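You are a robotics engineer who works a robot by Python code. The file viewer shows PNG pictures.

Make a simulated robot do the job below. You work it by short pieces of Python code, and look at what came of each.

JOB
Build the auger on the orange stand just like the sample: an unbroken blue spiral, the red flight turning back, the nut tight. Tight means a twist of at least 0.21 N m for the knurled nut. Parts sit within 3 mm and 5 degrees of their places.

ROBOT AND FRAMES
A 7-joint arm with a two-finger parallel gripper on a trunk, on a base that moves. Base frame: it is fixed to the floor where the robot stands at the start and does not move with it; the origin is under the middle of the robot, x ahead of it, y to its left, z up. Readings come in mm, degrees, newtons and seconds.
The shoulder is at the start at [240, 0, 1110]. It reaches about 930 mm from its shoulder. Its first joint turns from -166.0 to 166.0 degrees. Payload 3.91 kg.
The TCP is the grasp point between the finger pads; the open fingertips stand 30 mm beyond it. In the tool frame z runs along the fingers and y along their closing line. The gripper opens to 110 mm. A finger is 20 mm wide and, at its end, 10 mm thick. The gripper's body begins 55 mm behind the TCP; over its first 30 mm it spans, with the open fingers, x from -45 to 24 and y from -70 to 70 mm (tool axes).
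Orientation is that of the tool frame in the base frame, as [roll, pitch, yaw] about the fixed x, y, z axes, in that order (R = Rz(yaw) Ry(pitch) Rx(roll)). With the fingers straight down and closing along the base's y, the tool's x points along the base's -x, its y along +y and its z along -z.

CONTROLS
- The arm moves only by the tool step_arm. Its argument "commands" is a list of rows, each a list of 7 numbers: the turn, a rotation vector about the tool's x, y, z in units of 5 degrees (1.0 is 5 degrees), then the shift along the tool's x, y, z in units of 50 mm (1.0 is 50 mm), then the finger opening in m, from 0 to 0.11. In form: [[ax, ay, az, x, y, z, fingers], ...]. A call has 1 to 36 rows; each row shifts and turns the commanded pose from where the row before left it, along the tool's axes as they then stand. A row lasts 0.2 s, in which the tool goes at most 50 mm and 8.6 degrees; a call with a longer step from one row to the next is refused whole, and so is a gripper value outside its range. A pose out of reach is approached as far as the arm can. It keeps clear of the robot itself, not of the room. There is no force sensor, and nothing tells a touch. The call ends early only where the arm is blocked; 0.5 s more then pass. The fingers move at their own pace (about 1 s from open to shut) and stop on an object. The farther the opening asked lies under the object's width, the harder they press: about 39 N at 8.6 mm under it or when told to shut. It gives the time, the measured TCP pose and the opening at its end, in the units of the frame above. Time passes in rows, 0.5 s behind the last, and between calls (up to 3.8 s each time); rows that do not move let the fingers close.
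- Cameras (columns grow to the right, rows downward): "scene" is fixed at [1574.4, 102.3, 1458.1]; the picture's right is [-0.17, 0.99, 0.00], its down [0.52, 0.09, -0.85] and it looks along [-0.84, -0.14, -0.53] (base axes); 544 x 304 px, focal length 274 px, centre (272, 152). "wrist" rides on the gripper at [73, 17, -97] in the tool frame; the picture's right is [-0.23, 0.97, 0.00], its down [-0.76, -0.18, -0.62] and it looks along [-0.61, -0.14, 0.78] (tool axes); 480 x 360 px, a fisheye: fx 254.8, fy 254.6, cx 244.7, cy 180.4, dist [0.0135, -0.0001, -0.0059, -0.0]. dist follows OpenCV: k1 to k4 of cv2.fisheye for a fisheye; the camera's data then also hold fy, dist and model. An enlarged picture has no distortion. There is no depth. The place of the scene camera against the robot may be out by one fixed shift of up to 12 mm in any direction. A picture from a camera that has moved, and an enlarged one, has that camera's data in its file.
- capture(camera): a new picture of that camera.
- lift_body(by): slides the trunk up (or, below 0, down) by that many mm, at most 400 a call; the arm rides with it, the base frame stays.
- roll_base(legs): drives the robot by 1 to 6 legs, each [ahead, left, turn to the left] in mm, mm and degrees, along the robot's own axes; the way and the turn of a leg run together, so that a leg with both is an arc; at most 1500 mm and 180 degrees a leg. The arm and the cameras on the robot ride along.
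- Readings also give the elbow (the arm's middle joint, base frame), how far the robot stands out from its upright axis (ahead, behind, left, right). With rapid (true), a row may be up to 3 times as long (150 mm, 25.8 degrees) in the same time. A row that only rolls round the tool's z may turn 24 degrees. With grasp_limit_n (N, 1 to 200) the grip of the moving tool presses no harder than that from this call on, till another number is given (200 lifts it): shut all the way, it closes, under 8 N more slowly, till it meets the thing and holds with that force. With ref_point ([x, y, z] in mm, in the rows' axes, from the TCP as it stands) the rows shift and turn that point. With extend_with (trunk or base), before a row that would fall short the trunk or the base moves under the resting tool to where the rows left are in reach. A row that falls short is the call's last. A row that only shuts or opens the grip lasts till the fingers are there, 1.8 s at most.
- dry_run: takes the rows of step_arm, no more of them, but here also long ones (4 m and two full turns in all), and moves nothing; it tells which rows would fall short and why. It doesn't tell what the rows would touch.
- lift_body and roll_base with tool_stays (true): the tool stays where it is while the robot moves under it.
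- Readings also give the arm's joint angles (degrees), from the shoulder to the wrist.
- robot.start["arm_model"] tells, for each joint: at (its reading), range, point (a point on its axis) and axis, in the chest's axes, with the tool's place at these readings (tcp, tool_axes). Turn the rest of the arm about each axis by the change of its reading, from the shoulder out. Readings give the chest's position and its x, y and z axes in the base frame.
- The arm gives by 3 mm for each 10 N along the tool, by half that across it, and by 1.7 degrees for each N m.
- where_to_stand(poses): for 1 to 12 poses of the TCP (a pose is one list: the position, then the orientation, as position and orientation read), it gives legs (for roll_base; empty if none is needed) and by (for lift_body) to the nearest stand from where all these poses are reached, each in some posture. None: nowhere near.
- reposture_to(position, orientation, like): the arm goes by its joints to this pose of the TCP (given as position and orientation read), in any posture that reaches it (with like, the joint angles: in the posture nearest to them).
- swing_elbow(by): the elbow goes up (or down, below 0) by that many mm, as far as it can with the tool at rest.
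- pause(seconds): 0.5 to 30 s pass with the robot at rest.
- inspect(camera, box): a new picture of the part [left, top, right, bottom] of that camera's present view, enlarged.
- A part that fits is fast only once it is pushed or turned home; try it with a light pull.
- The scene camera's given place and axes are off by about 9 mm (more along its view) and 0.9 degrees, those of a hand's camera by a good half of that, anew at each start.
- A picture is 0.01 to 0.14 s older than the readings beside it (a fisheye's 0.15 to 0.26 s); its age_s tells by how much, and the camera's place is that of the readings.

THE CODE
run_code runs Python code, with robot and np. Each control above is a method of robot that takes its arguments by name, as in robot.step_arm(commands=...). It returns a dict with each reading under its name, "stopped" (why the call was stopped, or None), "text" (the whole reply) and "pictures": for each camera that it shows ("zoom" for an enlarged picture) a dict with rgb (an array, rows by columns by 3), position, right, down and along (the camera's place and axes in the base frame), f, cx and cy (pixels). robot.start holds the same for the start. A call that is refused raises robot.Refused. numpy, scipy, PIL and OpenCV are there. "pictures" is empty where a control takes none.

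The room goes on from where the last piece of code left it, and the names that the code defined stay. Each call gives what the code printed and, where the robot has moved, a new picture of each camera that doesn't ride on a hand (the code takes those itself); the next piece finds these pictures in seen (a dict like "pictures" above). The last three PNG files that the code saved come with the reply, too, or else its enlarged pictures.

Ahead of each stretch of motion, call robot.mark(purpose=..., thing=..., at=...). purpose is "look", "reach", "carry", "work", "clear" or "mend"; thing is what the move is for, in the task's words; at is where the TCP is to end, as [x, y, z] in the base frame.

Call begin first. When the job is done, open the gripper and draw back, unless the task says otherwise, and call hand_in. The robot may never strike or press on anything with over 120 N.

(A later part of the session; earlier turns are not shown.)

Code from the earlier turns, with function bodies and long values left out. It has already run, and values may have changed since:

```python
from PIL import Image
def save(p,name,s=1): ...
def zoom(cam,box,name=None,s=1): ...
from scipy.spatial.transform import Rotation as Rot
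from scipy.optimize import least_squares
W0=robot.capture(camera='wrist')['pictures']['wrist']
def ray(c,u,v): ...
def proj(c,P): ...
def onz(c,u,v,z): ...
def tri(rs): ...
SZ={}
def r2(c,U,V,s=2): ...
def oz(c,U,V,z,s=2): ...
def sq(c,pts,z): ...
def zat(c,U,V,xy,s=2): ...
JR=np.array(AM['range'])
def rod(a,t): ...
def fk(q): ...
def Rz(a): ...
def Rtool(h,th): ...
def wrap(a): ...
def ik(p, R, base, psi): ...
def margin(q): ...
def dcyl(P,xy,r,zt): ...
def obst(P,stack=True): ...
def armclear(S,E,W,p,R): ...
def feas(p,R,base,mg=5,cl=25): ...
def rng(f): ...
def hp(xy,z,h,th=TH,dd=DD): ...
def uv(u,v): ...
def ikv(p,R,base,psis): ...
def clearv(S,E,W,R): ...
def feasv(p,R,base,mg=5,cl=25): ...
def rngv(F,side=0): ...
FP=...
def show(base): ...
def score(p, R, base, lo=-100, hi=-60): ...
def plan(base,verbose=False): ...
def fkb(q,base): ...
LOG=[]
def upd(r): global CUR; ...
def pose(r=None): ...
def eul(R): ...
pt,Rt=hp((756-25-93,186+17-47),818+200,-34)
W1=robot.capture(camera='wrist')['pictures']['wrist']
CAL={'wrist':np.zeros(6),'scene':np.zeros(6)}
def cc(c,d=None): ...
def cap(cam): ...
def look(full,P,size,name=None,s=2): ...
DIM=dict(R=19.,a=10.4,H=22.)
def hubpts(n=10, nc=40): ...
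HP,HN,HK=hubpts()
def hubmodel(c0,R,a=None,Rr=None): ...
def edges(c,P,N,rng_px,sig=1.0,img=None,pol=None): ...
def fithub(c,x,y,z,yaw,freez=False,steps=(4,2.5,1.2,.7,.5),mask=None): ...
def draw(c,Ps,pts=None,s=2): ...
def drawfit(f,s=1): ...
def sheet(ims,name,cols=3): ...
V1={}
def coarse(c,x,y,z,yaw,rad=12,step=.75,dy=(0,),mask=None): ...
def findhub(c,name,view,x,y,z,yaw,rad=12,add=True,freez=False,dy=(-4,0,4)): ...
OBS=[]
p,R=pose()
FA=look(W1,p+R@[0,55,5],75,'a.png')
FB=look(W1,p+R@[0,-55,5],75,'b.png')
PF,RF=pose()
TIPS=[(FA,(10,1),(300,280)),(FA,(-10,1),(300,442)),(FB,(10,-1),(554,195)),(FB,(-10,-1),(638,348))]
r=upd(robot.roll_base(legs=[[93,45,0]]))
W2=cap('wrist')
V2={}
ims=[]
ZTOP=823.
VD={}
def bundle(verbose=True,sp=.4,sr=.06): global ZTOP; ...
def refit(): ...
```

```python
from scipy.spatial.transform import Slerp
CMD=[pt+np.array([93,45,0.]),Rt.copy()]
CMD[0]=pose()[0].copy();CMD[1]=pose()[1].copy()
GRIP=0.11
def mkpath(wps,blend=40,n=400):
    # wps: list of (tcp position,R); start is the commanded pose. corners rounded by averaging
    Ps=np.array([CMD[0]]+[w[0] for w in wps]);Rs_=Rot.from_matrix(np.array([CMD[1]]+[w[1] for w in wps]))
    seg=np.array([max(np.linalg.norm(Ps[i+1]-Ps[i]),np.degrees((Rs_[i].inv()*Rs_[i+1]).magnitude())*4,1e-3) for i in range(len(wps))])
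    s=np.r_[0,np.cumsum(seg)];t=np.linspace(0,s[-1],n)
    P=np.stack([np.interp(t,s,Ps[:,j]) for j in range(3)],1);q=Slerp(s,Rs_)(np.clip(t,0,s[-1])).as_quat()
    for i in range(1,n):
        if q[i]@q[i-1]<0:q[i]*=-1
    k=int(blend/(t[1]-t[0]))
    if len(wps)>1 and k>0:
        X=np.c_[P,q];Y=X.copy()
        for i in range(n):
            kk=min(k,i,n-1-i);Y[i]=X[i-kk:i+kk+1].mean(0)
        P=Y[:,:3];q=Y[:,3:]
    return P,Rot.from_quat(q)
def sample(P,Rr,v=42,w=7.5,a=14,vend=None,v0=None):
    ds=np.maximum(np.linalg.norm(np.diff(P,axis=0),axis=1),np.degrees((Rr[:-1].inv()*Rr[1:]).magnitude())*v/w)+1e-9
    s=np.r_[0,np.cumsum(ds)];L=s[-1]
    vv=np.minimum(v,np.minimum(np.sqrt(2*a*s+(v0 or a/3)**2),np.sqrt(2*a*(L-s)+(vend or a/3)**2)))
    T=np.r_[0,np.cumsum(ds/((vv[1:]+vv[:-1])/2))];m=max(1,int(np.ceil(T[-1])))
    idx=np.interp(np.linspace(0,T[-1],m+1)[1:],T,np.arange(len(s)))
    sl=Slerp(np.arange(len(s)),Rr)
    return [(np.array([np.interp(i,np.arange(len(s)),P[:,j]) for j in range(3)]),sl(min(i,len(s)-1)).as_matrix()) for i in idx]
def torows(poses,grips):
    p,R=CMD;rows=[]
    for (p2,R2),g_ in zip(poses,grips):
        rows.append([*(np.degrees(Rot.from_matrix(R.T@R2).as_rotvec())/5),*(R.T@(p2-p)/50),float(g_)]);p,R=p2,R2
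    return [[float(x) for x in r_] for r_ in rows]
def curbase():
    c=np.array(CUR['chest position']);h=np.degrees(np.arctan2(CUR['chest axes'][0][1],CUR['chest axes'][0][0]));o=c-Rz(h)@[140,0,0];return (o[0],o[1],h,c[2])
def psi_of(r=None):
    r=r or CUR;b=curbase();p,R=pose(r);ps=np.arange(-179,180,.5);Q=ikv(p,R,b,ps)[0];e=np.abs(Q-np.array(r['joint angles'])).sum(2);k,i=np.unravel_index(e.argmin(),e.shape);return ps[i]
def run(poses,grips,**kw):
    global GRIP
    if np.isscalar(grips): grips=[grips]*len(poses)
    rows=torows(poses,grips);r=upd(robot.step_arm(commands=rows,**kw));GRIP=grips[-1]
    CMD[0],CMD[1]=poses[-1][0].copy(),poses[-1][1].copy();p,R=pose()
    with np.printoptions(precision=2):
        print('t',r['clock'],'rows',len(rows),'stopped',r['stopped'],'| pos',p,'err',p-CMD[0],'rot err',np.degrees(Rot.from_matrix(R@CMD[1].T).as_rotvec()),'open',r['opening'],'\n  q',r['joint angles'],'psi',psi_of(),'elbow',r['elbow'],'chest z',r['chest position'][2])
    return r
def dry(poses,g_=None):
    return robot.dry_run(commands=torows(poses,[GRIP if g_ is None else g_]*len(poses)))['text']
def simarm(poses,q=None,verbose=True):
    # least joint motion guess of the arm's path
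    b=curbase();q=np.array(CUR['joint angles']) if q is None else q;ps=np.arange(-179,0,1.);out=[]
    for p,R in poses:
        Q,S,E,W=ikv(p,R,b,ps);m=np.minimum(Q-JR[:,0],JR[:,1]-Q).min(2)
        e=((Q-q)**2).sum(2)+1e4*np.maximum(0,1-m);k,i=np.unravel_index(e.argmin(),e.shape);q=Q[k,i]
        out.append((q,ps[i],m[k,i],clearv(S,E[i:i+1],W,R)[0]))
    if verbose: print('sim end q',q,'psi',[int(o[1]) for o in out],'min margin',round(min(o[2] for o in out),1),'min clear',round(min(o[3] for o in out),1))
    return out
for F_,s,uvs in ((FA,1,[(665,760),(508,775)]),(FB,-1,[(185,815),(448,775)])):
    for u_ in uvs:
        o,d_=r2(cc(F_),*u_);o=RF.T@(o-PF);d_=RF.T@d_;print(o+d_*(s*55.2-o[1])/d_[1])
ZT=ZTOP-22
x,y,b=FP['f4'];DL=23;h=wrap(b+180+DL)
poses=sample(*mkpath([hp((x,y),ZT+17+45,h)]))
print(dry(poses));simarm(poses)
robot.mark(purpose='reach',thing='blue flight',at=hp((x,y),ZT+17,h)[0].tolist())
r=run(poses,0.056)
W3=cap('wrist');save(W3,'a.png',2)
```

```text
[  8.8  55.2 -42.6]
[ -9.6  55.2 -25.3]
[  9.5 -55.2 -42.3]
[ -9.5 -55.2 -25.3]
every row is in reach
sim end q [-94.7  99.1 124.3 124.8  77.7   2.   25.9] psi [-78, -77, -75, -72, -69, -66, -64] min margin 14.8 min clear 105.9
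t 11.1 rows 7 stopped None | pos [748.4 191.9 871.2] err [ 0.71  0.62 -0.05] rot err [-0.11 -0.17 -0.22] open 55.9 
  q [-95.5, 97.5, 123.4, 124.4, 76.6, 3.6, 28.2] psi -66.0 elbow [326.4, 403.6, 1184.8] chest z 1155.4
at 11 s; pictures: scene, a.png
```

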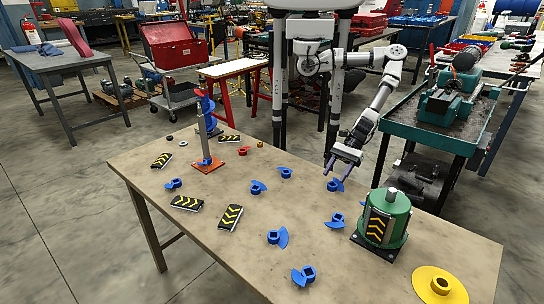

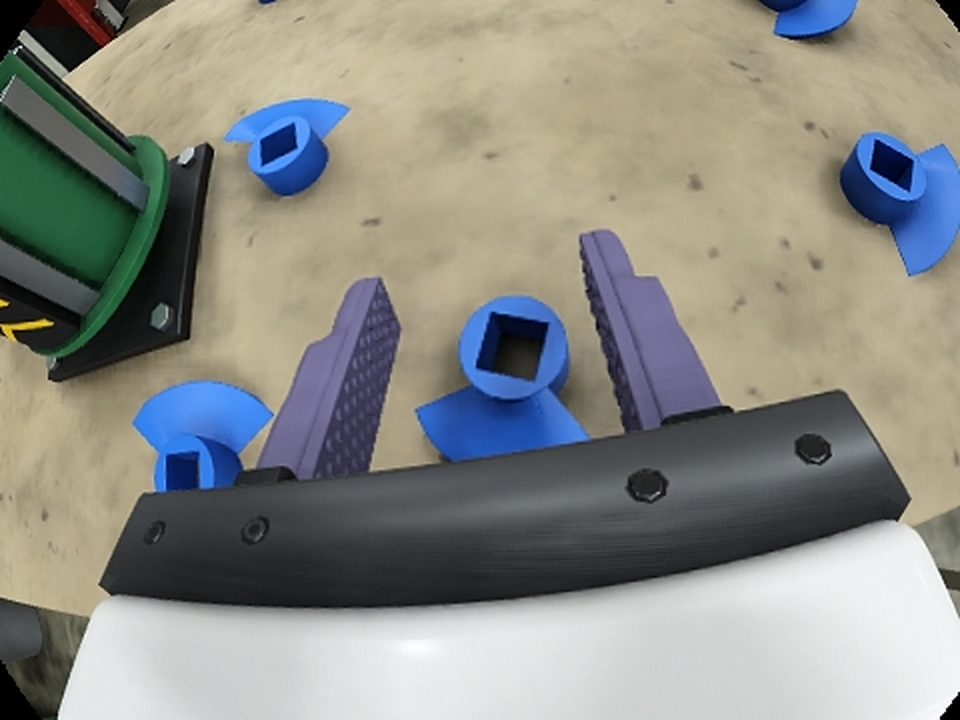

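```python
ims=[]
for k in ['f3','f4','f6']:
    z=look(W3,[FP[k][0],FP[k][1],815],70)
    f=findhub(z,k,'v3',FP[k][0],FP[k][1],ZTOP,FP[k][2],rad=4,dy=(0,));ims.append(drawfit(f));print(k,f['p'],f['err'].round(2),f['ok'].sum())
sheet(ims,'a.png')
bundle(False);refit();bundle()
```

```text
f3 [ 708.4    3.7 -160.9  819.8] 0.23 79
f4 [760.8 182.1 124.8 819.8] 0.75 59
f6 [923.5 197.4 -22.8 819.8] 0.41 77
wrist [ 1.97  3.82  1.61  0.36 -0.12 -0.04] [0.25 0.33 1.3  0.05 0.05 0.11]
scene [ -4.6    5.92 -12.13   0.14  -0.05   0.58] [1.78 1.56 1.95 0.04 0.11 0.06]
ztop,a,R,.. [818.87  10.63  18.72  -0.21   0.12] [1.26 0.02 0.03 0.22 0.47]
f1 [ 832.83 -404.71  -45.78]
f2 [823.94 -96.55 164.97]
f3 [ 708.74    2.54 -160.96]
f4 [761.73 182.25 124.84]
f5 [814.51 321.9  -33.33]
f6 [926.05 197.73 -22.79]
f7 [1032.54    5.19   96.95]
f8 [1139.27  114.74  -63.2 ]
red [ 575.45 -211.36  181.75]
v0 [-0.03 -0.15 -0.11  0.04 -0.02 -0.01]
v1 [ 0.21 -0.41  0.79 -0.06  0.14  0.02]
v2 [ 0.18  0.35 -0.31  0.03 -0.09 -0.02]
v3 [-0.5  -0.07 -0.42  0.02 -0.04  0.03]
[('v1', 'f2', 0.27), ('v1', 'f3', 0.16), ('v1', 'f4', 0.3), ('v1', 'f6', 0.23), ('v1', 'f7', 0.29), ('v1', 'f8', 0.31), ('v1', 'red', 0.23), ('v1', 'f1', 0.27), ('v0', 'red', 0.26), ('v0', 'f3', 0.23), ('v0', 'f4', 0.22), ('s', 'f1', 0.22), ('s', 'f2', 0.21), ('s', 'f3', 0.25), ('s', 'f4', 0.2), ('s', 'f6', 0.27), ('s', 'f7', 0.22), ('s', 'f8', 0.21), ('s', 'red', 0.35), ('v2', 'f2', 0.28), ('v2', 'f4', 0.37), ('v2', 'f5', 0.36), ('v2', 'f6', 0.39), ('v2', 'f7', 0.25), ('v2', 'f8', 0.3), ('v3', 'f3', 0.34), ('v3', 'f4', 0.5), ('v3', 'f6', 0.36)]
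at 11 s; pictures: a.png
```

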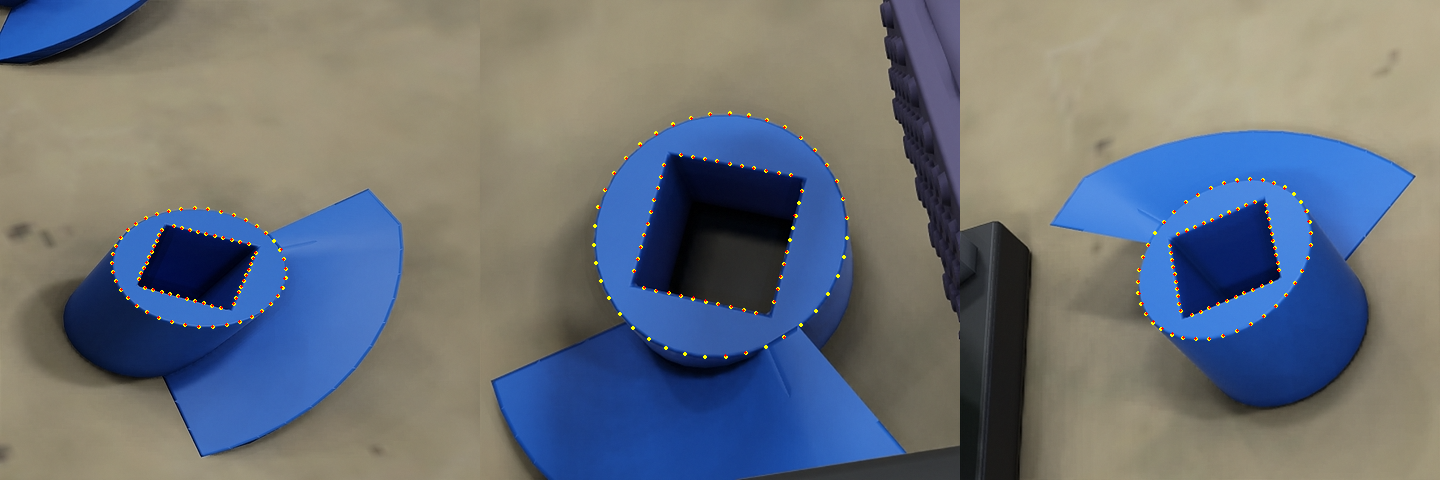

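```python
def fitcircle(c,xy,z,Rr,angs,free='z',steps=(3,1.5,1,.6)):
    k=cc(c);p=np.array([xy[0],xy[1],z,Rr],float);ppm=k['f']/((p[:3]-k['position'])@k['along'])
    N=np.stack([np.cos(np.radians(angs)),np.sin(np.radians(angs)),0*angs],1);idx=['xyzr'.index(ch) for ch in free]
    for st in steps:
        m,n,ok,g=edges(c,p[:3]+p[3]*N,N,max(2,st*ppm),1.0,np.array([0,0,1.]))
        def res(v):
            q=p.copy();q[idx]=v;return ((proj(k,q[:3]+q[3]*N)-m)*n).sum(1)[ok]
        s=least_squares(res,p[idx],loss='cauchy',f_scale=max(.5,st*ppm/4));p[idx]=s.x
    return p,m[ok],p[:3]+p[3]*N,np.median(np.abs(res(s.x)))
for o in OBS:
    if o['view'] in('v3','v1') and o['name'] in ('f3','f6','f8') or (o['view']=='s' and o['name'] in('f2','f3','f4','f7')):
        q=o['p'];v=cc(o['c'])['position']-[q[0],q[1],0];a0=np.degrees(np.arctan2(v[1],v[0]))
        p_,m,P,e=fitcircle(o['c'],q[:2],q[3]-22,DIM['R'],a0+np.arange(-40,41,5.));print(o['view'],o['name'],round(q[3]-p_[2],2),round(e,2))
p,R=pose();P3,R3=p,R
FC=look(W3,p+R@[0,28,25],40,'a.png');FD=look(W3,p+R@[0,-28,25],40,'b.png')
for F_,s in ((FC,1),(FD,-1)):
    print((proj(cc(F_),np.array([p+R@v for v in [(9.8,28.1*s,30),(-9.8,28.1*s,30)]]))+.5)*2-.5)
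```

```text
v1 f3 21.97 0.52
v1 f6 22.04 0.41
v1 f8 22.05 0.18
s f2 21.54 0.12
s f3 21.57 0.09
s f4 21.54 0.16
s f7 21.67 0.13
v3 f3 22.18 0.5
v3 f6 21.89 0.12
[[418.4 251.2]
 [468.5 635.7]]
[[438.9 254.6]
 [583.7 607.6]]
at 11 s; pictures: a.png, b.png
```

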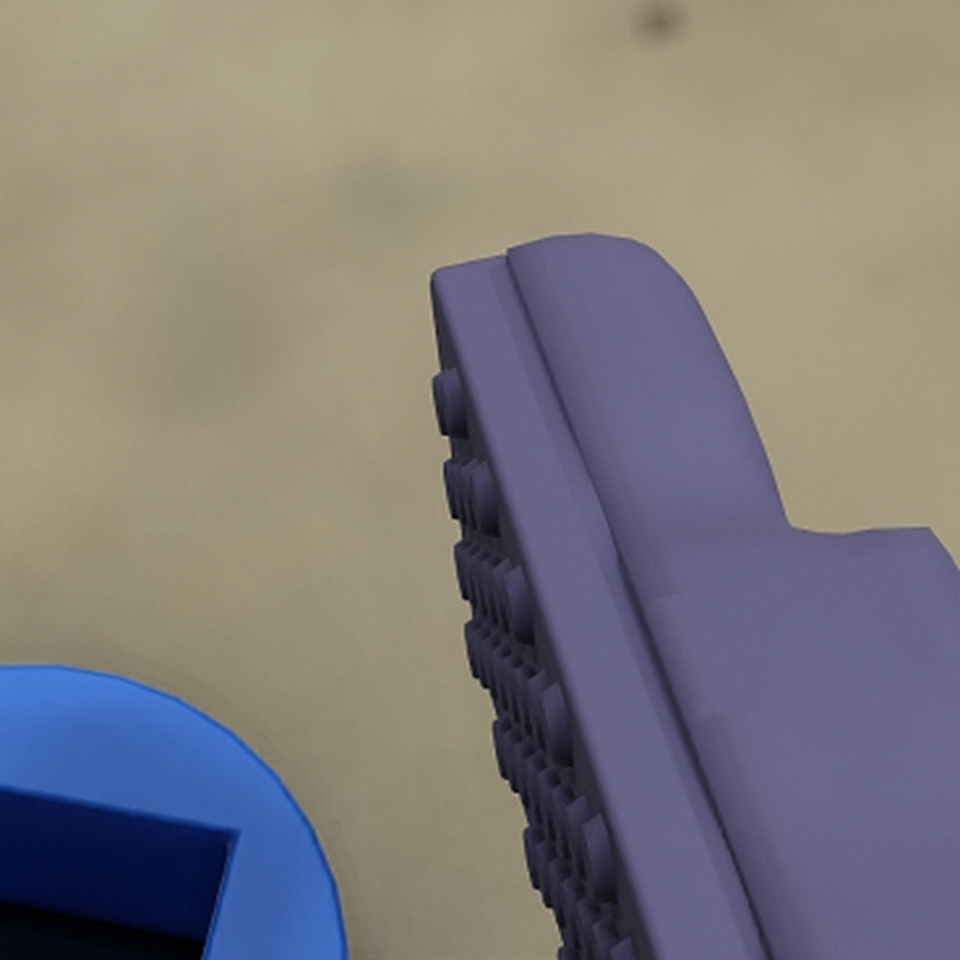

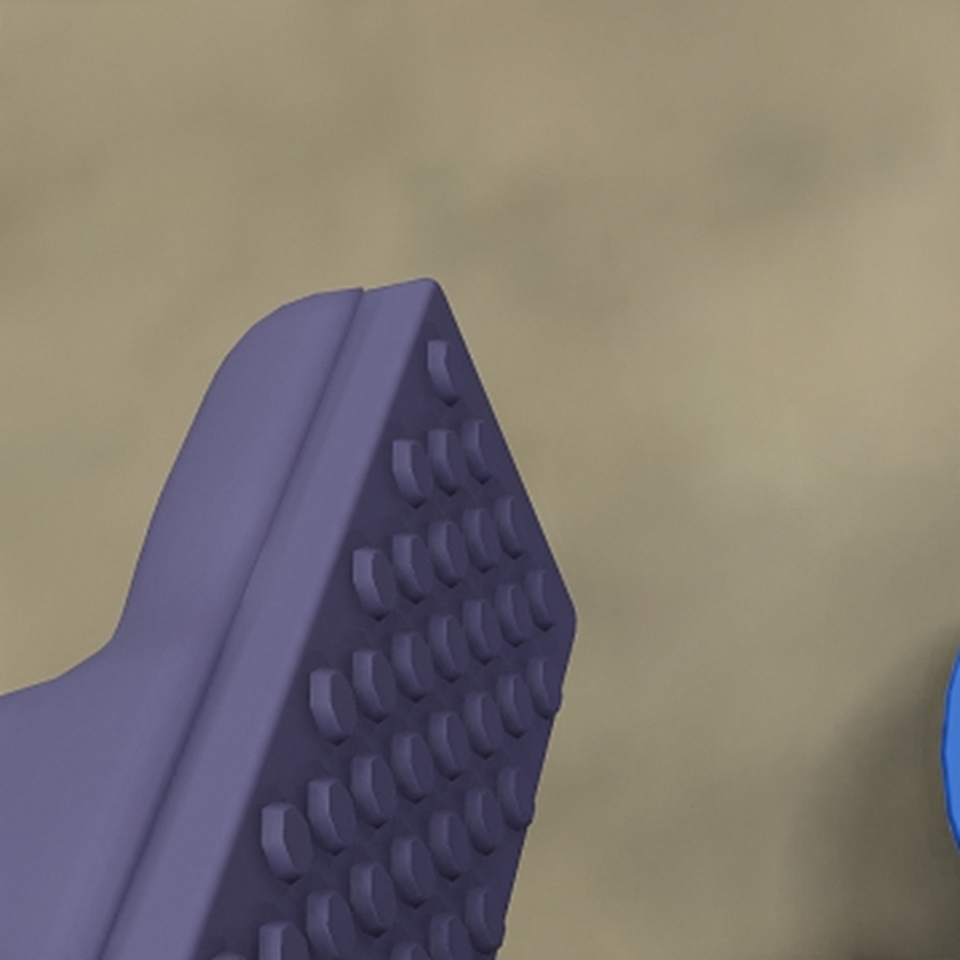

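```python
with np.printoptions(precision=3):
    for c,r_ in ((W0,robot.start),(W1,LOG[1]),(FA,LOG[1]),(W2,LOG[2]),(W3,LOG[3]),(FC,LOG[3])):
        p,R=pose(r_);print(R.T@(c['position']-p),R.T@c['right'],R.T@c['along'])
    print(CAL['wrist'])
    for F_,(xx,s),uv_ in TIPS:
        print((proj(cc(F_),PF+RF@[xx*.98,s*55.2,30])[0]+.5)*2-.5,uv_)
```

```text
[ 72.331  17.169 -96.797] [-0.228  0.974  0.002] [-0.605 -0.143  0.783]
[ 74.045  17.133 -95.447] [-0.229  0.973  0.001] [-0.606 -0.144  0.782]
[ 74.045  17.133 -95.447] [-0.229  0.973  0.001] [-0.606 -0.144  0.782]
[ 73.817  16.544 -95.568] [-0.227  0.974 -0.   ] [-0.608 -0.142  0.781]
[ 73.204  16.846 -96.   ] [-0.226  0.974  0.001] [-0.606 -0.142  0.782]
[ 73.204  16.846 -96.   ] [-0.226  0.974  0.001] [-0.606 -0.142  0.782]
[ 1.97   3.822  1.61   0.361 -0.124 -0.037]
[299.699 278.932] (300, 280)
[299.28  440.297] (300, 442)
[554.59  196.832] (554, 195)
[639.978 352.007] (638, 348)
at 11 s; pictures: none, as the robot has not moved
```

```python
def axes(c):
    A=np.stack([c['right'],c['down'],c['along']],1);U,_,Vt=np.linalg.svd(A);return U@Vt
prs=[(W0,robot.start),(W1,LOG[1]),(W2,LOG[2]),(W3,LOG[3])]
CT=np.array([73.3,17.,-96.6]);CR=Rot.from_matrix([pose(r_)[1].T@axes(c) for c,r_ in prs]).mean().as_matrix()
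def fixcam(c,r_=None,tool=None):
    if 'raw' not in c: c['raw']=(np.array(c['position']),axes(c))
    if tool is None:
        p,R=pose(r_);R2=c['raw'][1]@CR.T;Rm=Rot.from_matrix([R,R2]).mean().as_matrix();p2=c['raw'][0]-Rm@CT;tool=((p+p2)/2,Rm)
    c['tool']=tool;c['position']=tool[0]+tool[1]@CT;c['right'],c['down'],c['along']=(tool[1]@CR).T;return c
def intool(c): return fixcam(dict(c),tool=(np.zeros(3),np.eye(3)))
vr={'v0':robot.start,'v1':LOG[1],'v2':LOG[2],'v3':LOG[3]}
for o in OBS:
    if o['view'] in vr: fixcam(o['c'],vr[o['view']])
for c,r_ in prs: fixcam(c,r_)
for c in V1.values(): fixcam(c,LOG[1])
_zoom0=zoom
def zoom(cam,box,name=None,s=1):
    z=_zoom0(cam,box,name,s);z['cam']=cam
    if cam=='wrist': fixcam(z,CUR)
    return z
def cap(cam):
    c=robot.capture(camera=cam)['pictures'][cam];c['cam']=cam
    if cam=='wrist': fixcam(c,CUR)
    return c
TIPS=[(intool(F_),(xx,s,55.0),uv_,2.) for F_,(xx,s),uv_ in TIPS]+[(intool(FC),(10,1,28.),(431,271),3.),(intool(FD),(10,-1,28.),(433,277),3.),(intool(FD),(-10,-1,28.),(577,620),3.)]
def bundle(verbose=True,sp=.45,sr=.08):
    global ZTOP
    names=sorted({o['name'] for o in OBS});views=sorted({o['view'] for o in OBS if o['c']['cam']=='wrist'})
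    x0=np.r_[CAL['wrist'],CAL['scene'],ZTOP,DIM['a'],DIM['R'],0,0,np.concatenate([FP[k] for k in names]),np.concatenate([VD.get(k,np.zeros(6)) for k in views])]
    nn=len(names)
    def res(x,split=False):
        out=[]
        for o in OBS:
            q=x[17+3*names.index(o['name']):][:3]
            if o['c']['cam']=='wrist': d=x[:6]+x[17+3*nn+6*views.index(o['view']):][:6]
            else: d=x[6:12]
            P,_=hubmodel(np.array([q[0],q[1],x[12]]),Rz(q[2]),x[13],x[14])
            out.append(((proj(cc(o['c'],d),P)-o['m'])*o['n']).sum(1)[o['ok']]/1.5)
        if split: return out
        for F_,(xx,s,g_),uv_,sg in TIPS:
            P=[xx+np.sign(xx)*x[15],s*(g_+x[16]),29.8];out.append((proj(cc(F_,x[:6]),P)[0]-((np.array(uv_)+.5)/2-.5))/sg*2)
        out+= [x[:3]/4,x[3:6]/.5,x[6:9]/10,x[9:12]/.8,x[15:17]/.6,x[17+3*nn:]/np.tile([sp]*3+[sr]*3,len(views))]
        return np.concatenate(out)
    s=least_squares(res,x0);x=s.x
    CAL['wrist']=x[:6].copy();CAL['scene']=x[6:12].copy();ZTOP=x[12];DIM['a']=x[13];DIM['R']=x[14]
    for i,k in enumerate(names): FP[k]=tuple(x[17+3*i:20+3*i])
    for i,k in enumerate(views): VD[k]=x[17+3*nn+6*i:][:6]
    if verbose:
        sd=np.sqrt(np.diag(np.linalg.inv(s.jac.T@s.jac)))
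        with np.printoptions(precision=2):
            print('wrist',x[:6],sd[:6]);print('scene',x[6:12],sd[6:12]);print('ztop,a,R,..',x[12:17],sd[12:17])
            print({k:np.round(FP[k],1).tolist() for k in names})
            for k in views: print(k,VD[k])
bundle();print(W3['tool'][0]-CMD[0])
```

```text
wrist [ 1.98  2.87  0.58  0.3  -0.15 -0.15] [0.17 0.19 0.68 0.05 0.05 0.08]
scene [ -3.37   5.3  -14.58   0.15  -0.16   0.51] [1.5  1.14 1.89 0.04 0.09 0.05]
ztop,a,R,.. [819.71  10.65  18.76  -0.24   0.77] [0.82 0.02 0.04 0.09 0.19]
{'f1': [834.2, -405.6, -45.7], 'f2': [824.6, -96.9, 165.1], 'f3': [709.0, 2.1, -160.8], 'f4': [761.8, 182.1, 125.0], 'f5': [814.3, 322.1, -33.2], 'f6': [926.3, 198.0, -22.7], 'f7': [1033.4, 5.4, 97.1], 'f8': [1140.0, 115.3, -63.1], 'red': [576.0, -212.5, 181.9]}
v0 [-0.06  0.02 -0.09 -0.   -0.03 -0.02]
v1 [ 0.38 -0.63  0.72 -0.02  0.11  0.05]
v2 [ 0.07  0.46 -0.34  0.03 -0.07  0.01]
v3 [-0.49  0.2  -0.29  0.01 -0.03  0.  ]
[ 0.9  0.5 -0.3]
at 11 s; pictures: none, as the robot has not moved
```

```python
ZT=ZTOP-22
x,y,b=FP['f4'];h=wrap(b+180+DL)
pg,Rg=hp((x-.4,y-.2),ZT+17.5,h)
poses=sample(*mkpath([(pg,Rg)]),v=20,a=8)
print(dry(poses))
r=run(poses+[poses[-1]]*2,[0.056]*(len(poses)+1)+[0.0],grasp_limit_n=25)
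W4=cap('wrist');save(W4,'a.png',2)
S=cap('scene');look(S,[x,y,850],200,'b.png')
```

```text
every row is in reach
t 13.8 rows 7 stopped None | pos [748.6 189.1 826.8] err [ 1.13 -1.53  0.12] rot err [-0.15 -0.14  0.06] open 36.6 
  q [-91.5, 95.3, 129.9, 120.8, 78.0, -2.1, 29.2] psi -61.0 elbow [351.8, 405.3, 1166.7] chest z 1155.4
at 14 s; pictures: scene, a.png, b.png
```

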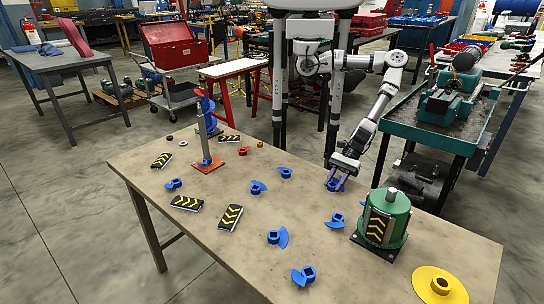

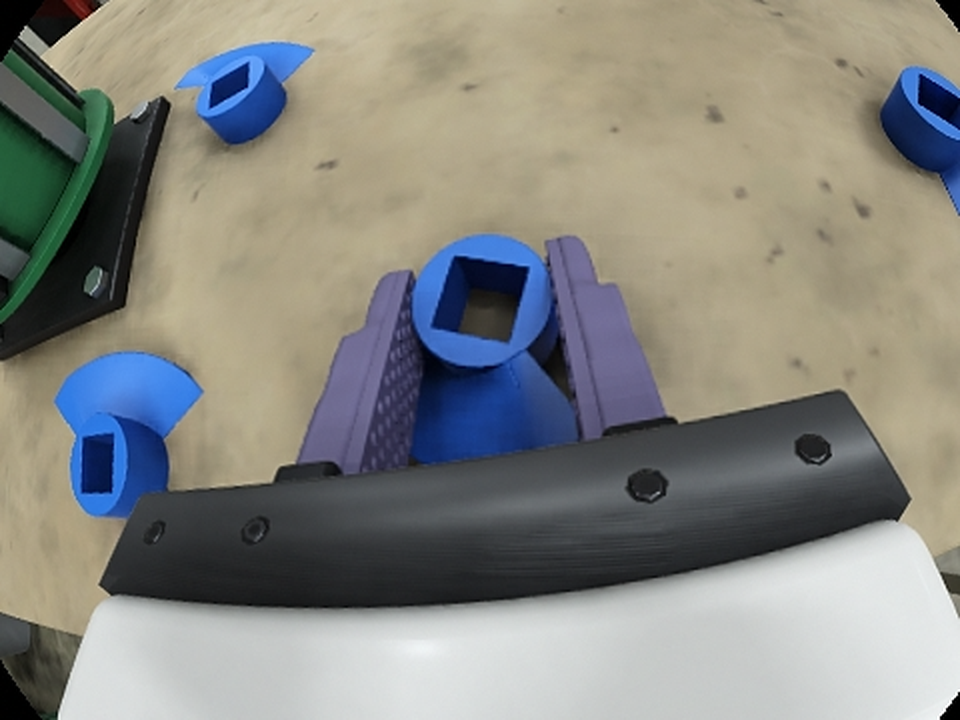

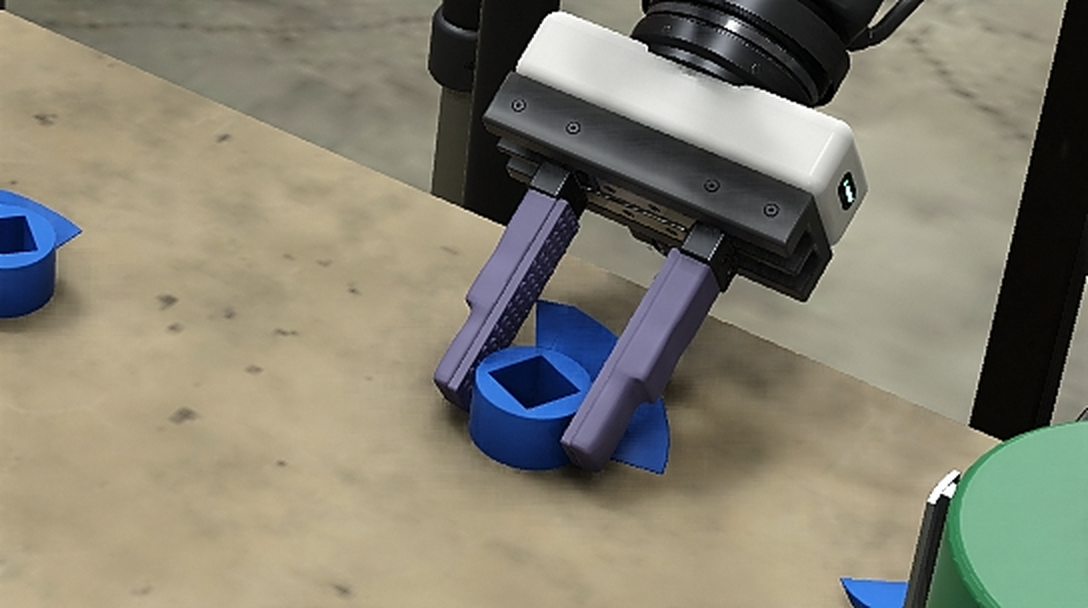

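```python
def fit6(c,c0,Rh,sig_tilt=3.,steps=(2,1.2,.8,.5,.4),bottom=True,mask=None):
    k=cc(c);c0=np.array(c0,float);Rh=Rh.copy();R00=Rh.copy();ppm=k['f']/((c0-k['position'])@k['along'])
    def model(c0,Rh):
        P,N=hubmodel(c0,Rh);Pb=P[HK==0]-22*Rh[:,2];return np.vstack([P,Pb]),np.vstack([N,N[HK==0]])
    for st in steps:
        P,N=model(c0,Rh);pol=np.r_[np.where(HK==0,1,0),np.zeros(40)]
        m,n,ok,g=edges(c,P,N,max(2.5,st*ppm),1.3,Rh[:,2],pol)
        # bottom edges count only where seen through the top opening
        o=Rh.T@(k['position']-c0);Q=(P[80:]-c0)@Rh;X=Q+(o-Q)*(22/(o[2]+22));ok[80:]&=(np.abs(X[:,:2]).max(1)<DIM['a']-.8)&bottom
        if mask is not None: ok&=mask
        def res(v):
            R2=Rh@Rot.from_rotvec(np.radians(v[3:])).as_matrix()
            return np.r_[((proj(k,model(c0+v[:3],R2)[0])-m)*n).sum(1)[ok],np.degrees(Rot.from_matrix(R00.T@R2).as_rotvec())[:2]/sig_tilt]
        s=least_squares(res,np.zeros(6),loss='cauchy',f_scale=max(.6,st*ppm/4));c0=c0+s.x[:3];Rh=Rh@Rot.from_rotvec(np.radians(s.x[3:])).as_matrix()
    e=np.abs(s.fun[:-2]);P=model(c0,Rh)[0]
    return c0,Rh,np.median(e),draw(c,P[np.r_[np.ones(80,bool),ok[80:]]],m[ok][e<2],1)
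def inhand(c0=None,Rh=None,name='a.png',**kw):
    if c0 is None: c0,Rh=HAND
    full=cap('wrist');z=intool(look(intool(full),c0-6*Rh[:,2],56))
    c1,R1,e,im=fit6(z,c0,Rh,**kw);im.resize((720,720)).save(name)
    with np.printoptions(precision=2): print('in hand',c1,'shift',Rh.T@(c1-c0),'turn',np.degrees(Rot.from_matrix(Rh.T@R1).as_rotvec()),'err',round(e,2))
    return c1,R1
c0=CMD[1].T@(np.array([x,y,ZTOP])-CMD[0]);Rh=CMD[1].T@Rz(b);print(c0)
HAND=inhand(c0,Rh)
st0=np.array([684.,-336.])
ims=[]
for c in (SZ['stand'],V1['stand']):
    k=cc(c);v=k['position'][:2]-st0;a0=np.degrees(np.arctan2(v[1],v[0]))
    ims.append(draw(c,np.array([[*(st0+18.76*(Rz(a_)@[1,0,0])[:2]),z_] for a_ in np.arange(-90,91,10)+a0 for z_ in (ZT+13,ZT+35)]),None,2))
sheet(ims,'b.png',2)
kc=cc(SZ['stand']);kv=cc(V1['stand'])
for n,(u1,u2) in {'bolt front-left':((352,391),None),}.items(): pass
save(V1['stand'],'c.png',2)
```

```text
[ 3.8 -0.4 17.6]
in hand [ 4.21 -0.06 15.71] shift [1.1  0.82 1.42] turn [-0.08  0.11  0.19] err 0.27
at 14 s; pictures: a.png, c.png
```

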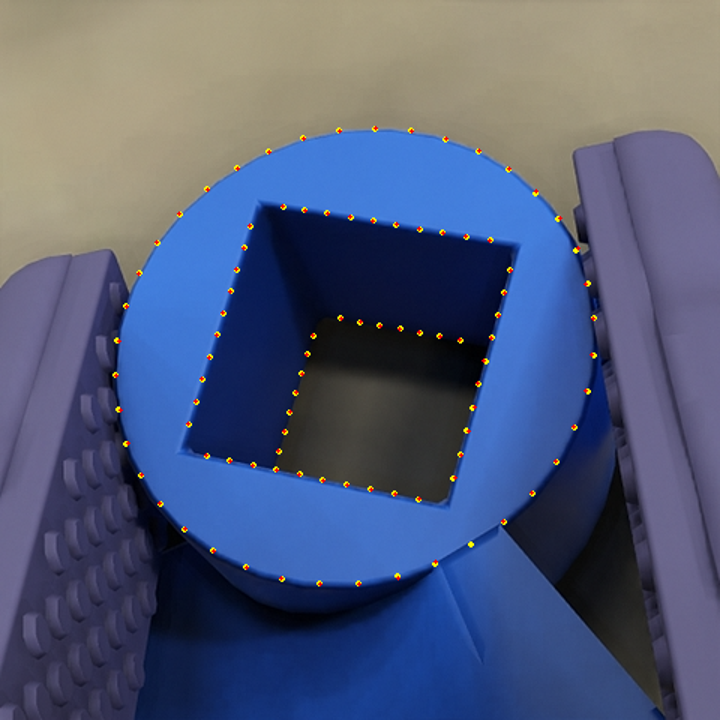

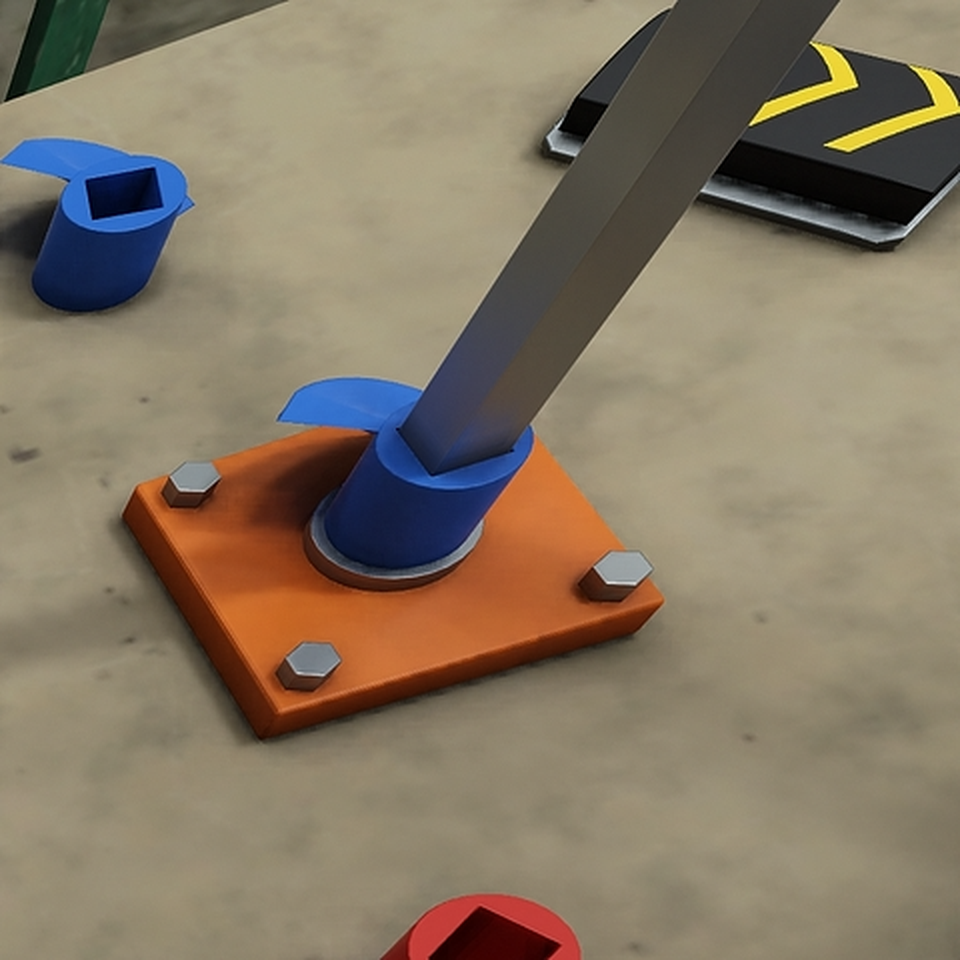

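```python
kc=cc(SZ['stand']);kv=cc(V1['stand'],CAL['wrist']+VD['v1'])
B=[tri([r2(kc,*a_),r2(kv,*b_)]) for a_,b_ in [((497,477),(196,475)),((683,375),(315,659))]]
print(B);zb=np.mean([b_[0][2] for b_ in B])
Bs=np.array([oz(kc,*p_,zb) for p_ in [(352,391),(497,477),(683,375)]]);print(Bs,(Bs[0]+Bs[2])/2)
Bv=np.array([oz(kv,*p_,zb) for p_ in [(196,475),(315,659),(624,567)]]);print(Bv,(Bv[0]+Bv[2])/2)
for X in (Bs,Bv): print([np.degrees(np.arctan2(*(X[i+1]-X[i])[1::-1])).round(1) for i in (0,1)])
stc=((Bs[0]+Bs[2]+Bv[0]+Bv[2])/4)[:2]
for nm,c in (('s',SZ['stand']),('v1',V1['stand'])):
    v=cc(c)['position'][:2]-stc;a0=np.degrees(np.arctan2(v[1],v[0]))
    an=a0+(np.arange(15,100,5.) if nm=='s' else np.arange(-100,101,5.))
    print(nm,'hub top',fitcircle(c,stc,ZT+35,DIM['R'],an,'z')[0])
ks=cc(SZ['samp'])
print('square top',zat(ks,369,421,stc),'round top',zat(ks,354,331,stc),'stud top',zat(ks,346,274,stc))
print('hi tip',oz(kv,278,421,ZT+35)[:2]-stc,oz(kc,510,402,ZT+35)[:2]-stc)
print('hole corners',[np.degrees(np.arctan2(*(oz(kv,*p_,ZT+35)[:2]-stc)[::-1])).round(1) for p_ in [(398,428),(432,474),(514,449)]])
im=Image.fromarray(SZ['samp']['rgb'][120:240,130:250]).resize((960,960),Image.LANCZOS);im.save('a.png')
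```

```text
[(array([ 740.2, -322.3,  813.2]), [np.float64(0.20643833200946274), np.float64(0.20643833200930353)]), (array([ 669.5, -279.8,  812.8]), [np.float64(0.24253499651028357), np.float64(0.2425349965102147)])]
[[ 698.3 -392.8  813. ]
 [ 740.2 -322.2  813. ]
 [ 670.2 -279.4  813. ]] [ 684.2 -336.1  813. ]
[[ 740.4 -323.   813. ]
 [ 669.4 -279.9  813. ]
 [ 627.2 -350.5  813. ]] [ 683.8 -336.7  813. ]
[np.float64(59.3), np.float64(148.6)]
[np.float64(148.7), np.float64(-120.9)]
s hub top [ 684.  -336.4  833.5   18.8]
v1 hub top [ 684.  -336.4  833.4   18.8]
square top [ 683.9 -336.3 1029.2] round top [ 684.  -336.4 1060.2] stud top [ 683.9 -336.1 1079.3]
hi tip [41.9 14.4] [39.3 15.2]
hole corners [np.float64(5.4), np.float64(104.2), np.float64(-156.4)]
at 14 s; pictures: a.png
```

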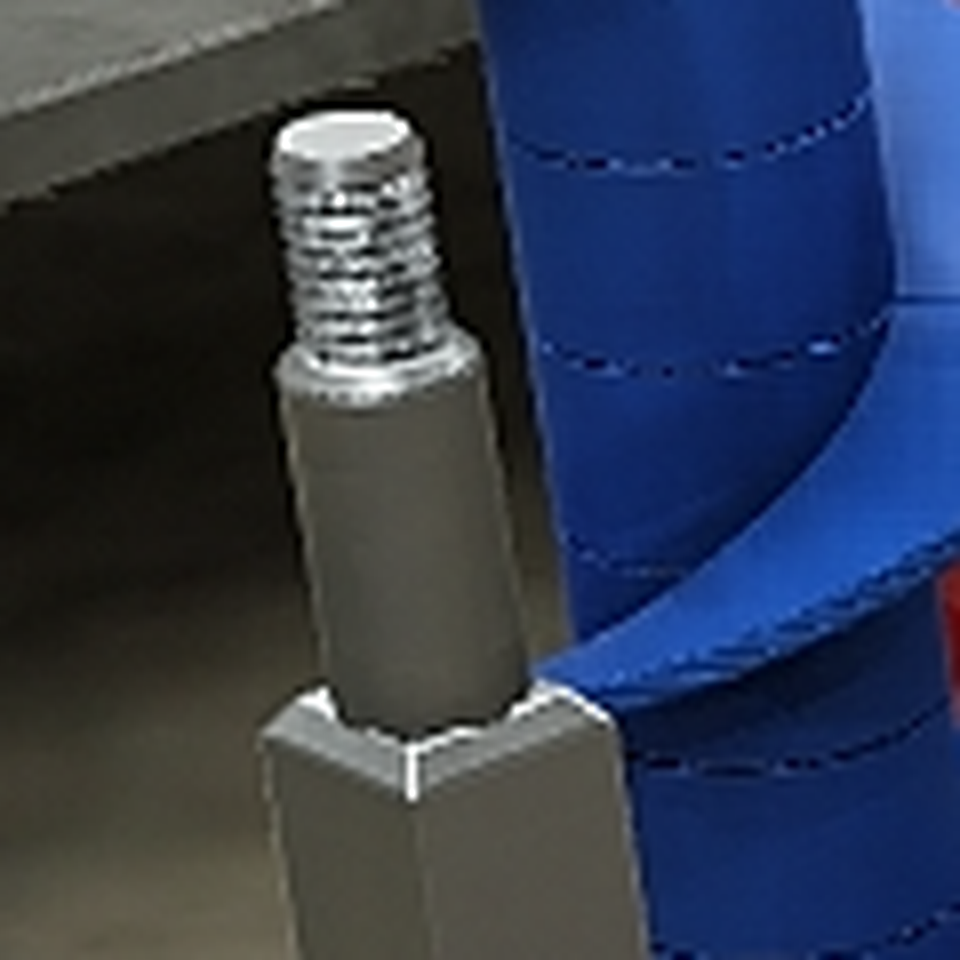

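```python
ST=np.array([684.,-336.4]);SYAW=-31.1;Z1=833.5;ZSTUD=1079.5
SM=np.array([408.,-434.]);DR=np.array([977.,321.])
def toolfor(top,yaw,hand=None):
    c0,Rh=hand or HAND;R=Rz(yaw)@Rh.T;return np.array(top,float)-R@c0,R
def hubnow(hand=None):
    c0,Rh=hand or HAND;R=CMD[1]@Rh;return CMD[0]+CMD[1]@c0,np.degrees(np.arctan2(R[1,0],R[0,0]))
def carrypath(slot,zover=12):
    p0_,y0=hubnow();y1=y0+wrap(SYAW+90*(slot-1)-y0);top=np.array([*ST,ZSTUD+22+zover])
    d_=top[:2]-p0_[:2];L=np.linalg.norm(d_);u=d_/L
    wps=[(CMD[0]+[0,0,70],CMD[1]),toolfor([*(top[:2]-u*110),top[2]+12],y0+(y1-y0)*.85),toolfor(top,y1)]
    return sample(*mkpath(wps,blend=45))
poses=carrypath(2);print(len(poses),dry(poses,0.));o=simarm(poses)
for (p_,R_),(q,ps,m,cl) in zip(poses,o): print((p_+R_@HAND[0]).round(0),q.round(0),ps,round(m),round(cl))
sv=[CMD[0].copy(),CMD[1].copy()];CMD[:]=poses[-1];dn=sample(*mkpath([toolfor([*ST,Z1+22],SYAW+90)]));CMD[:]=sv
o2=simarm(dn,o[-1][0]);print(dry(poses+dn,0.))
```

```text
18 every row is in reach
sim end q [-32.2 106.6  87.3 117.4  53.1  32.4  25.7] psi [-61, -61, -65, -67, -68, -69, -70, -71, -72, -73, -74, -75, -76, -77, -77, -77, -77, -77] min margin 8.2 min clear 72.6
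[760. 183. 832.] [-91.  98. 130. 122.  79.  -3.  26.] -61.0 17 73
[760. 183. 857.] [-93. 100. 127. 124.  83.  -1.  20.] -61.0 20 97
[759. 169. 891.] [-95. 101. 121. 128.  81.   4.  21.] -65.0 19 132
[754. 137. 917.] [-95. 102. 117. 131.  79.   8.  22.] -67.0 16 157
[749. 100. 938.] [-94. 103. 114. 134.  76.  10.  23.] -68.0 13 178
[744.  64. 958.] [-91. 104. 110. 136.  74.  12.  23.] -69.0 11 198
[739.  28. 979.] [-89. 105. 107. 138.  72.  14.  23.] -70.0 9 219
[734.  -8. 999.] [-85. 105. 103. 139.  70.  16.  22.] -71.0 8 240
[ 728.  -44. 1020.] [-81. 106.  99. 139.  67.  19.  22.] -72.0 8 260
[ 723.  -80. 1040.] [-76. 106.  95. 138.  64.  21.  22.] -73.0 9 281
[ 717. -115. 1061.] [-71. 107.  91. 137.  61.  24.  22.] -74.0 10 287
[ 712. -151. 1081.] [-66. 107.  88. 135.  58.  26.  22.] -75.0 12 260
[ 706. -186. 1102.] [-60. 107.  85. 132.  55.  29.  23.] -76.0 15 235
[ 701. -224. 1118.] [-53. 107.  84. 128.  53.  32.  24.] -77.0 17 209
[ 695. -264. 1121.] [-45. 107.  84. 124.  53.  32.  24.] -77.0 17 177
[ 689. -301. 1117.] [-39. 107.  86. 121.  53.  32.  24.] -77.0 17 145
[ 686. -325. 1115.] [-34. 107.  87. 119.  53.  32.  25.] -77.0 17 125
[ 684. -336. 1114.] [-32. 107.  87. 117.  53.  32.  26.] -77.0 17 116
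sim end q [-25.8  87.6 115.7 111.9  71.8  14.8  35.1] psi [-77, -77, -76, -75, -75, -75, -76, -77, -77] min margin 18.1 min clear 65.7
every row is in reach
at 14 s; pictures: scene
```

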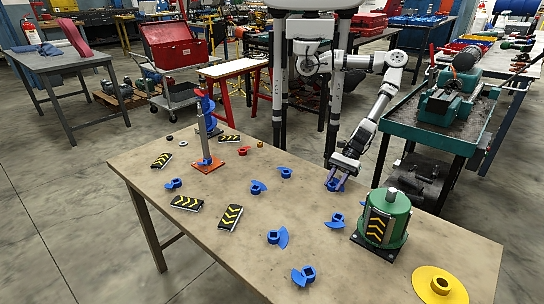

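```python
robot.mark(purpose='carry',thing='blue flight',at=toolfor([*ST,Z1+22],SYAW+90)[0].tolist())
r=run(poses,0.0)
W5=cap('wrist');save(W5,'b.png',2)
HAND=inhand(bottom=False)
S=cap('scene');S5=look(S,[*ST,1080],170,'c.png')
```

```text
t 17.8 rows 18 stopped None | pos [ 687.  -322.8 1119.4] err [ 0.85 -1.52  0.31] rot err [ 0.26 -0.12  0.07] open 36.6 
  q [-31.9, 106.2, 87.0, 117.2, 54.5, 32.9, 24.5] psi -77.5 elbow [643.3, 198.1, 1257.8] chest z 1156.7
in hand [ 4.23 -0.1  15.75] shift [-0.02 -0.05 -0.01] turn [ 0.29  0.26 -0.19] err 0.37
at 18 s; pictures: scene, b.png, a.png, c.png
```

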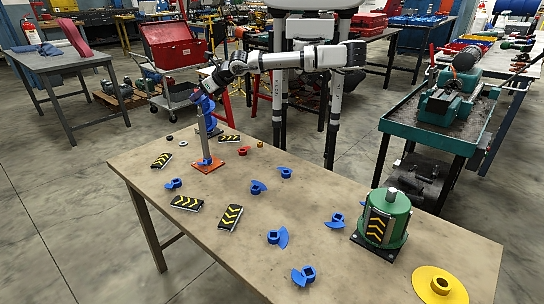

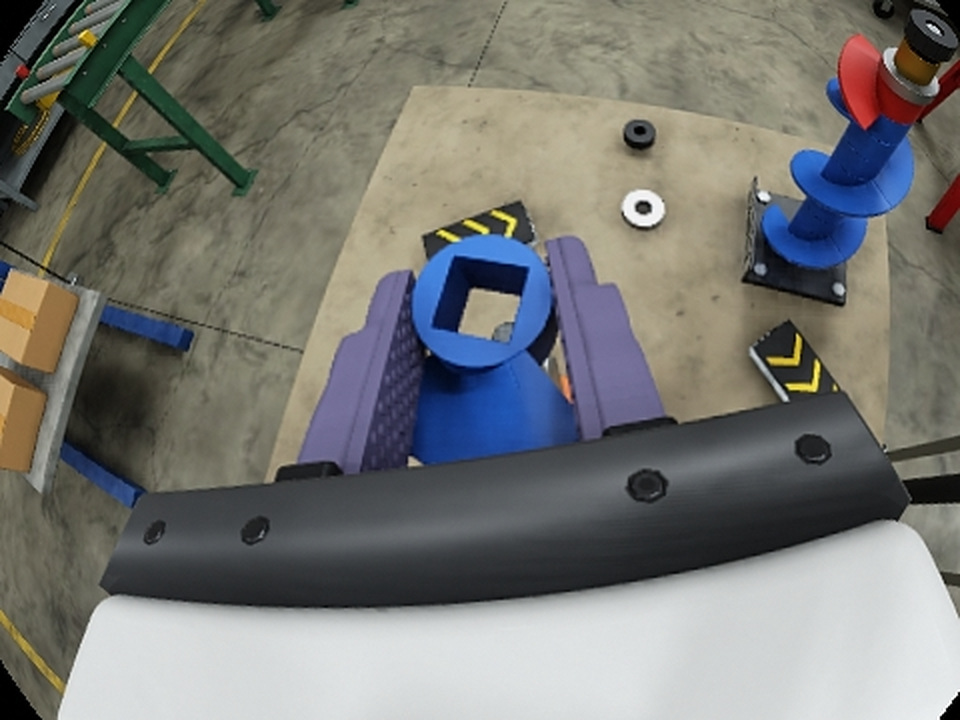

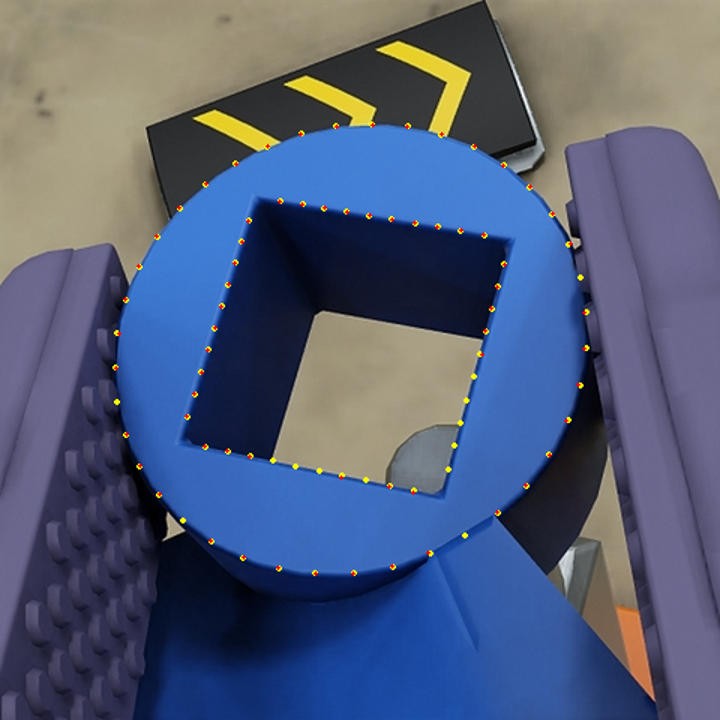

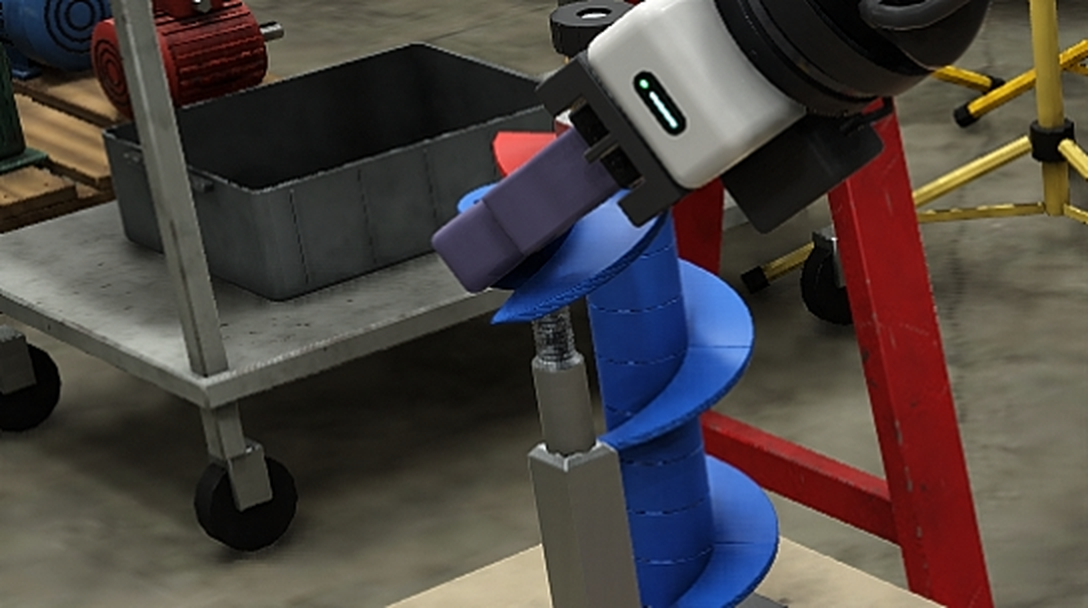

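```python
HAND=inhand(bottom=True)
c0,Rh=HAND
z=look(intool(W5),c0-30*Rh[:,2],30);zt=intool(z)
def hubcam(z,hand=None):
    # the picture with its camera given in the held hub's frame (origin: centre of the hub's top)
    c0,Rh=hand or HAND;return fixcam(dict(z),tool=(-Rh.T@c0,Rh.T))
zh=hubcam(z)
dz=ZSTUD-hubnow()[0][2]
p_,m,P,e=fitcircle(zh,(0,0),dz,4.5,np.arange(140,256,5.),'xyr',steps=(2.5,1.5,1,.5));print(p_,e,dz)
draw(zh,P,m).save('a.png')
print('stud in base via reading',W5['tool'][0]+W5['tool'][1]@(c0+Rh@p_[:3]),'via command',CMD[0]+CMD[1]@(c0+Rh@p_[:3]))
V5={}
V5['sample']=look(W5,[*SM,1010],190,'b.png');V5['sample2']=look(W5,[*SM,880],220)
V5['washer']=look(W5,[540,-518,805],60);V5['nut']=look(W5,[510,-602,810],60)
sheet([Image.fromarray(V5[k]['rgb']) for k in ('sample2','washer','nut')],'c.png')
```

```text
in hand [ 4.32 -0.02 15.55] shift [0.06 0.11 0.19] turn [-0.33 -0.43  0.32] err 0.25
[ -1.1   2.  -34.2   4.9] 0.39228438658107095 -34.17745487858815
stud in base via reading [ 683.2 -337.5 1079.2] via command [ 681.8 -336.2 1079.5]
at 18 s; pictures: a.png, b.png, c.png
```

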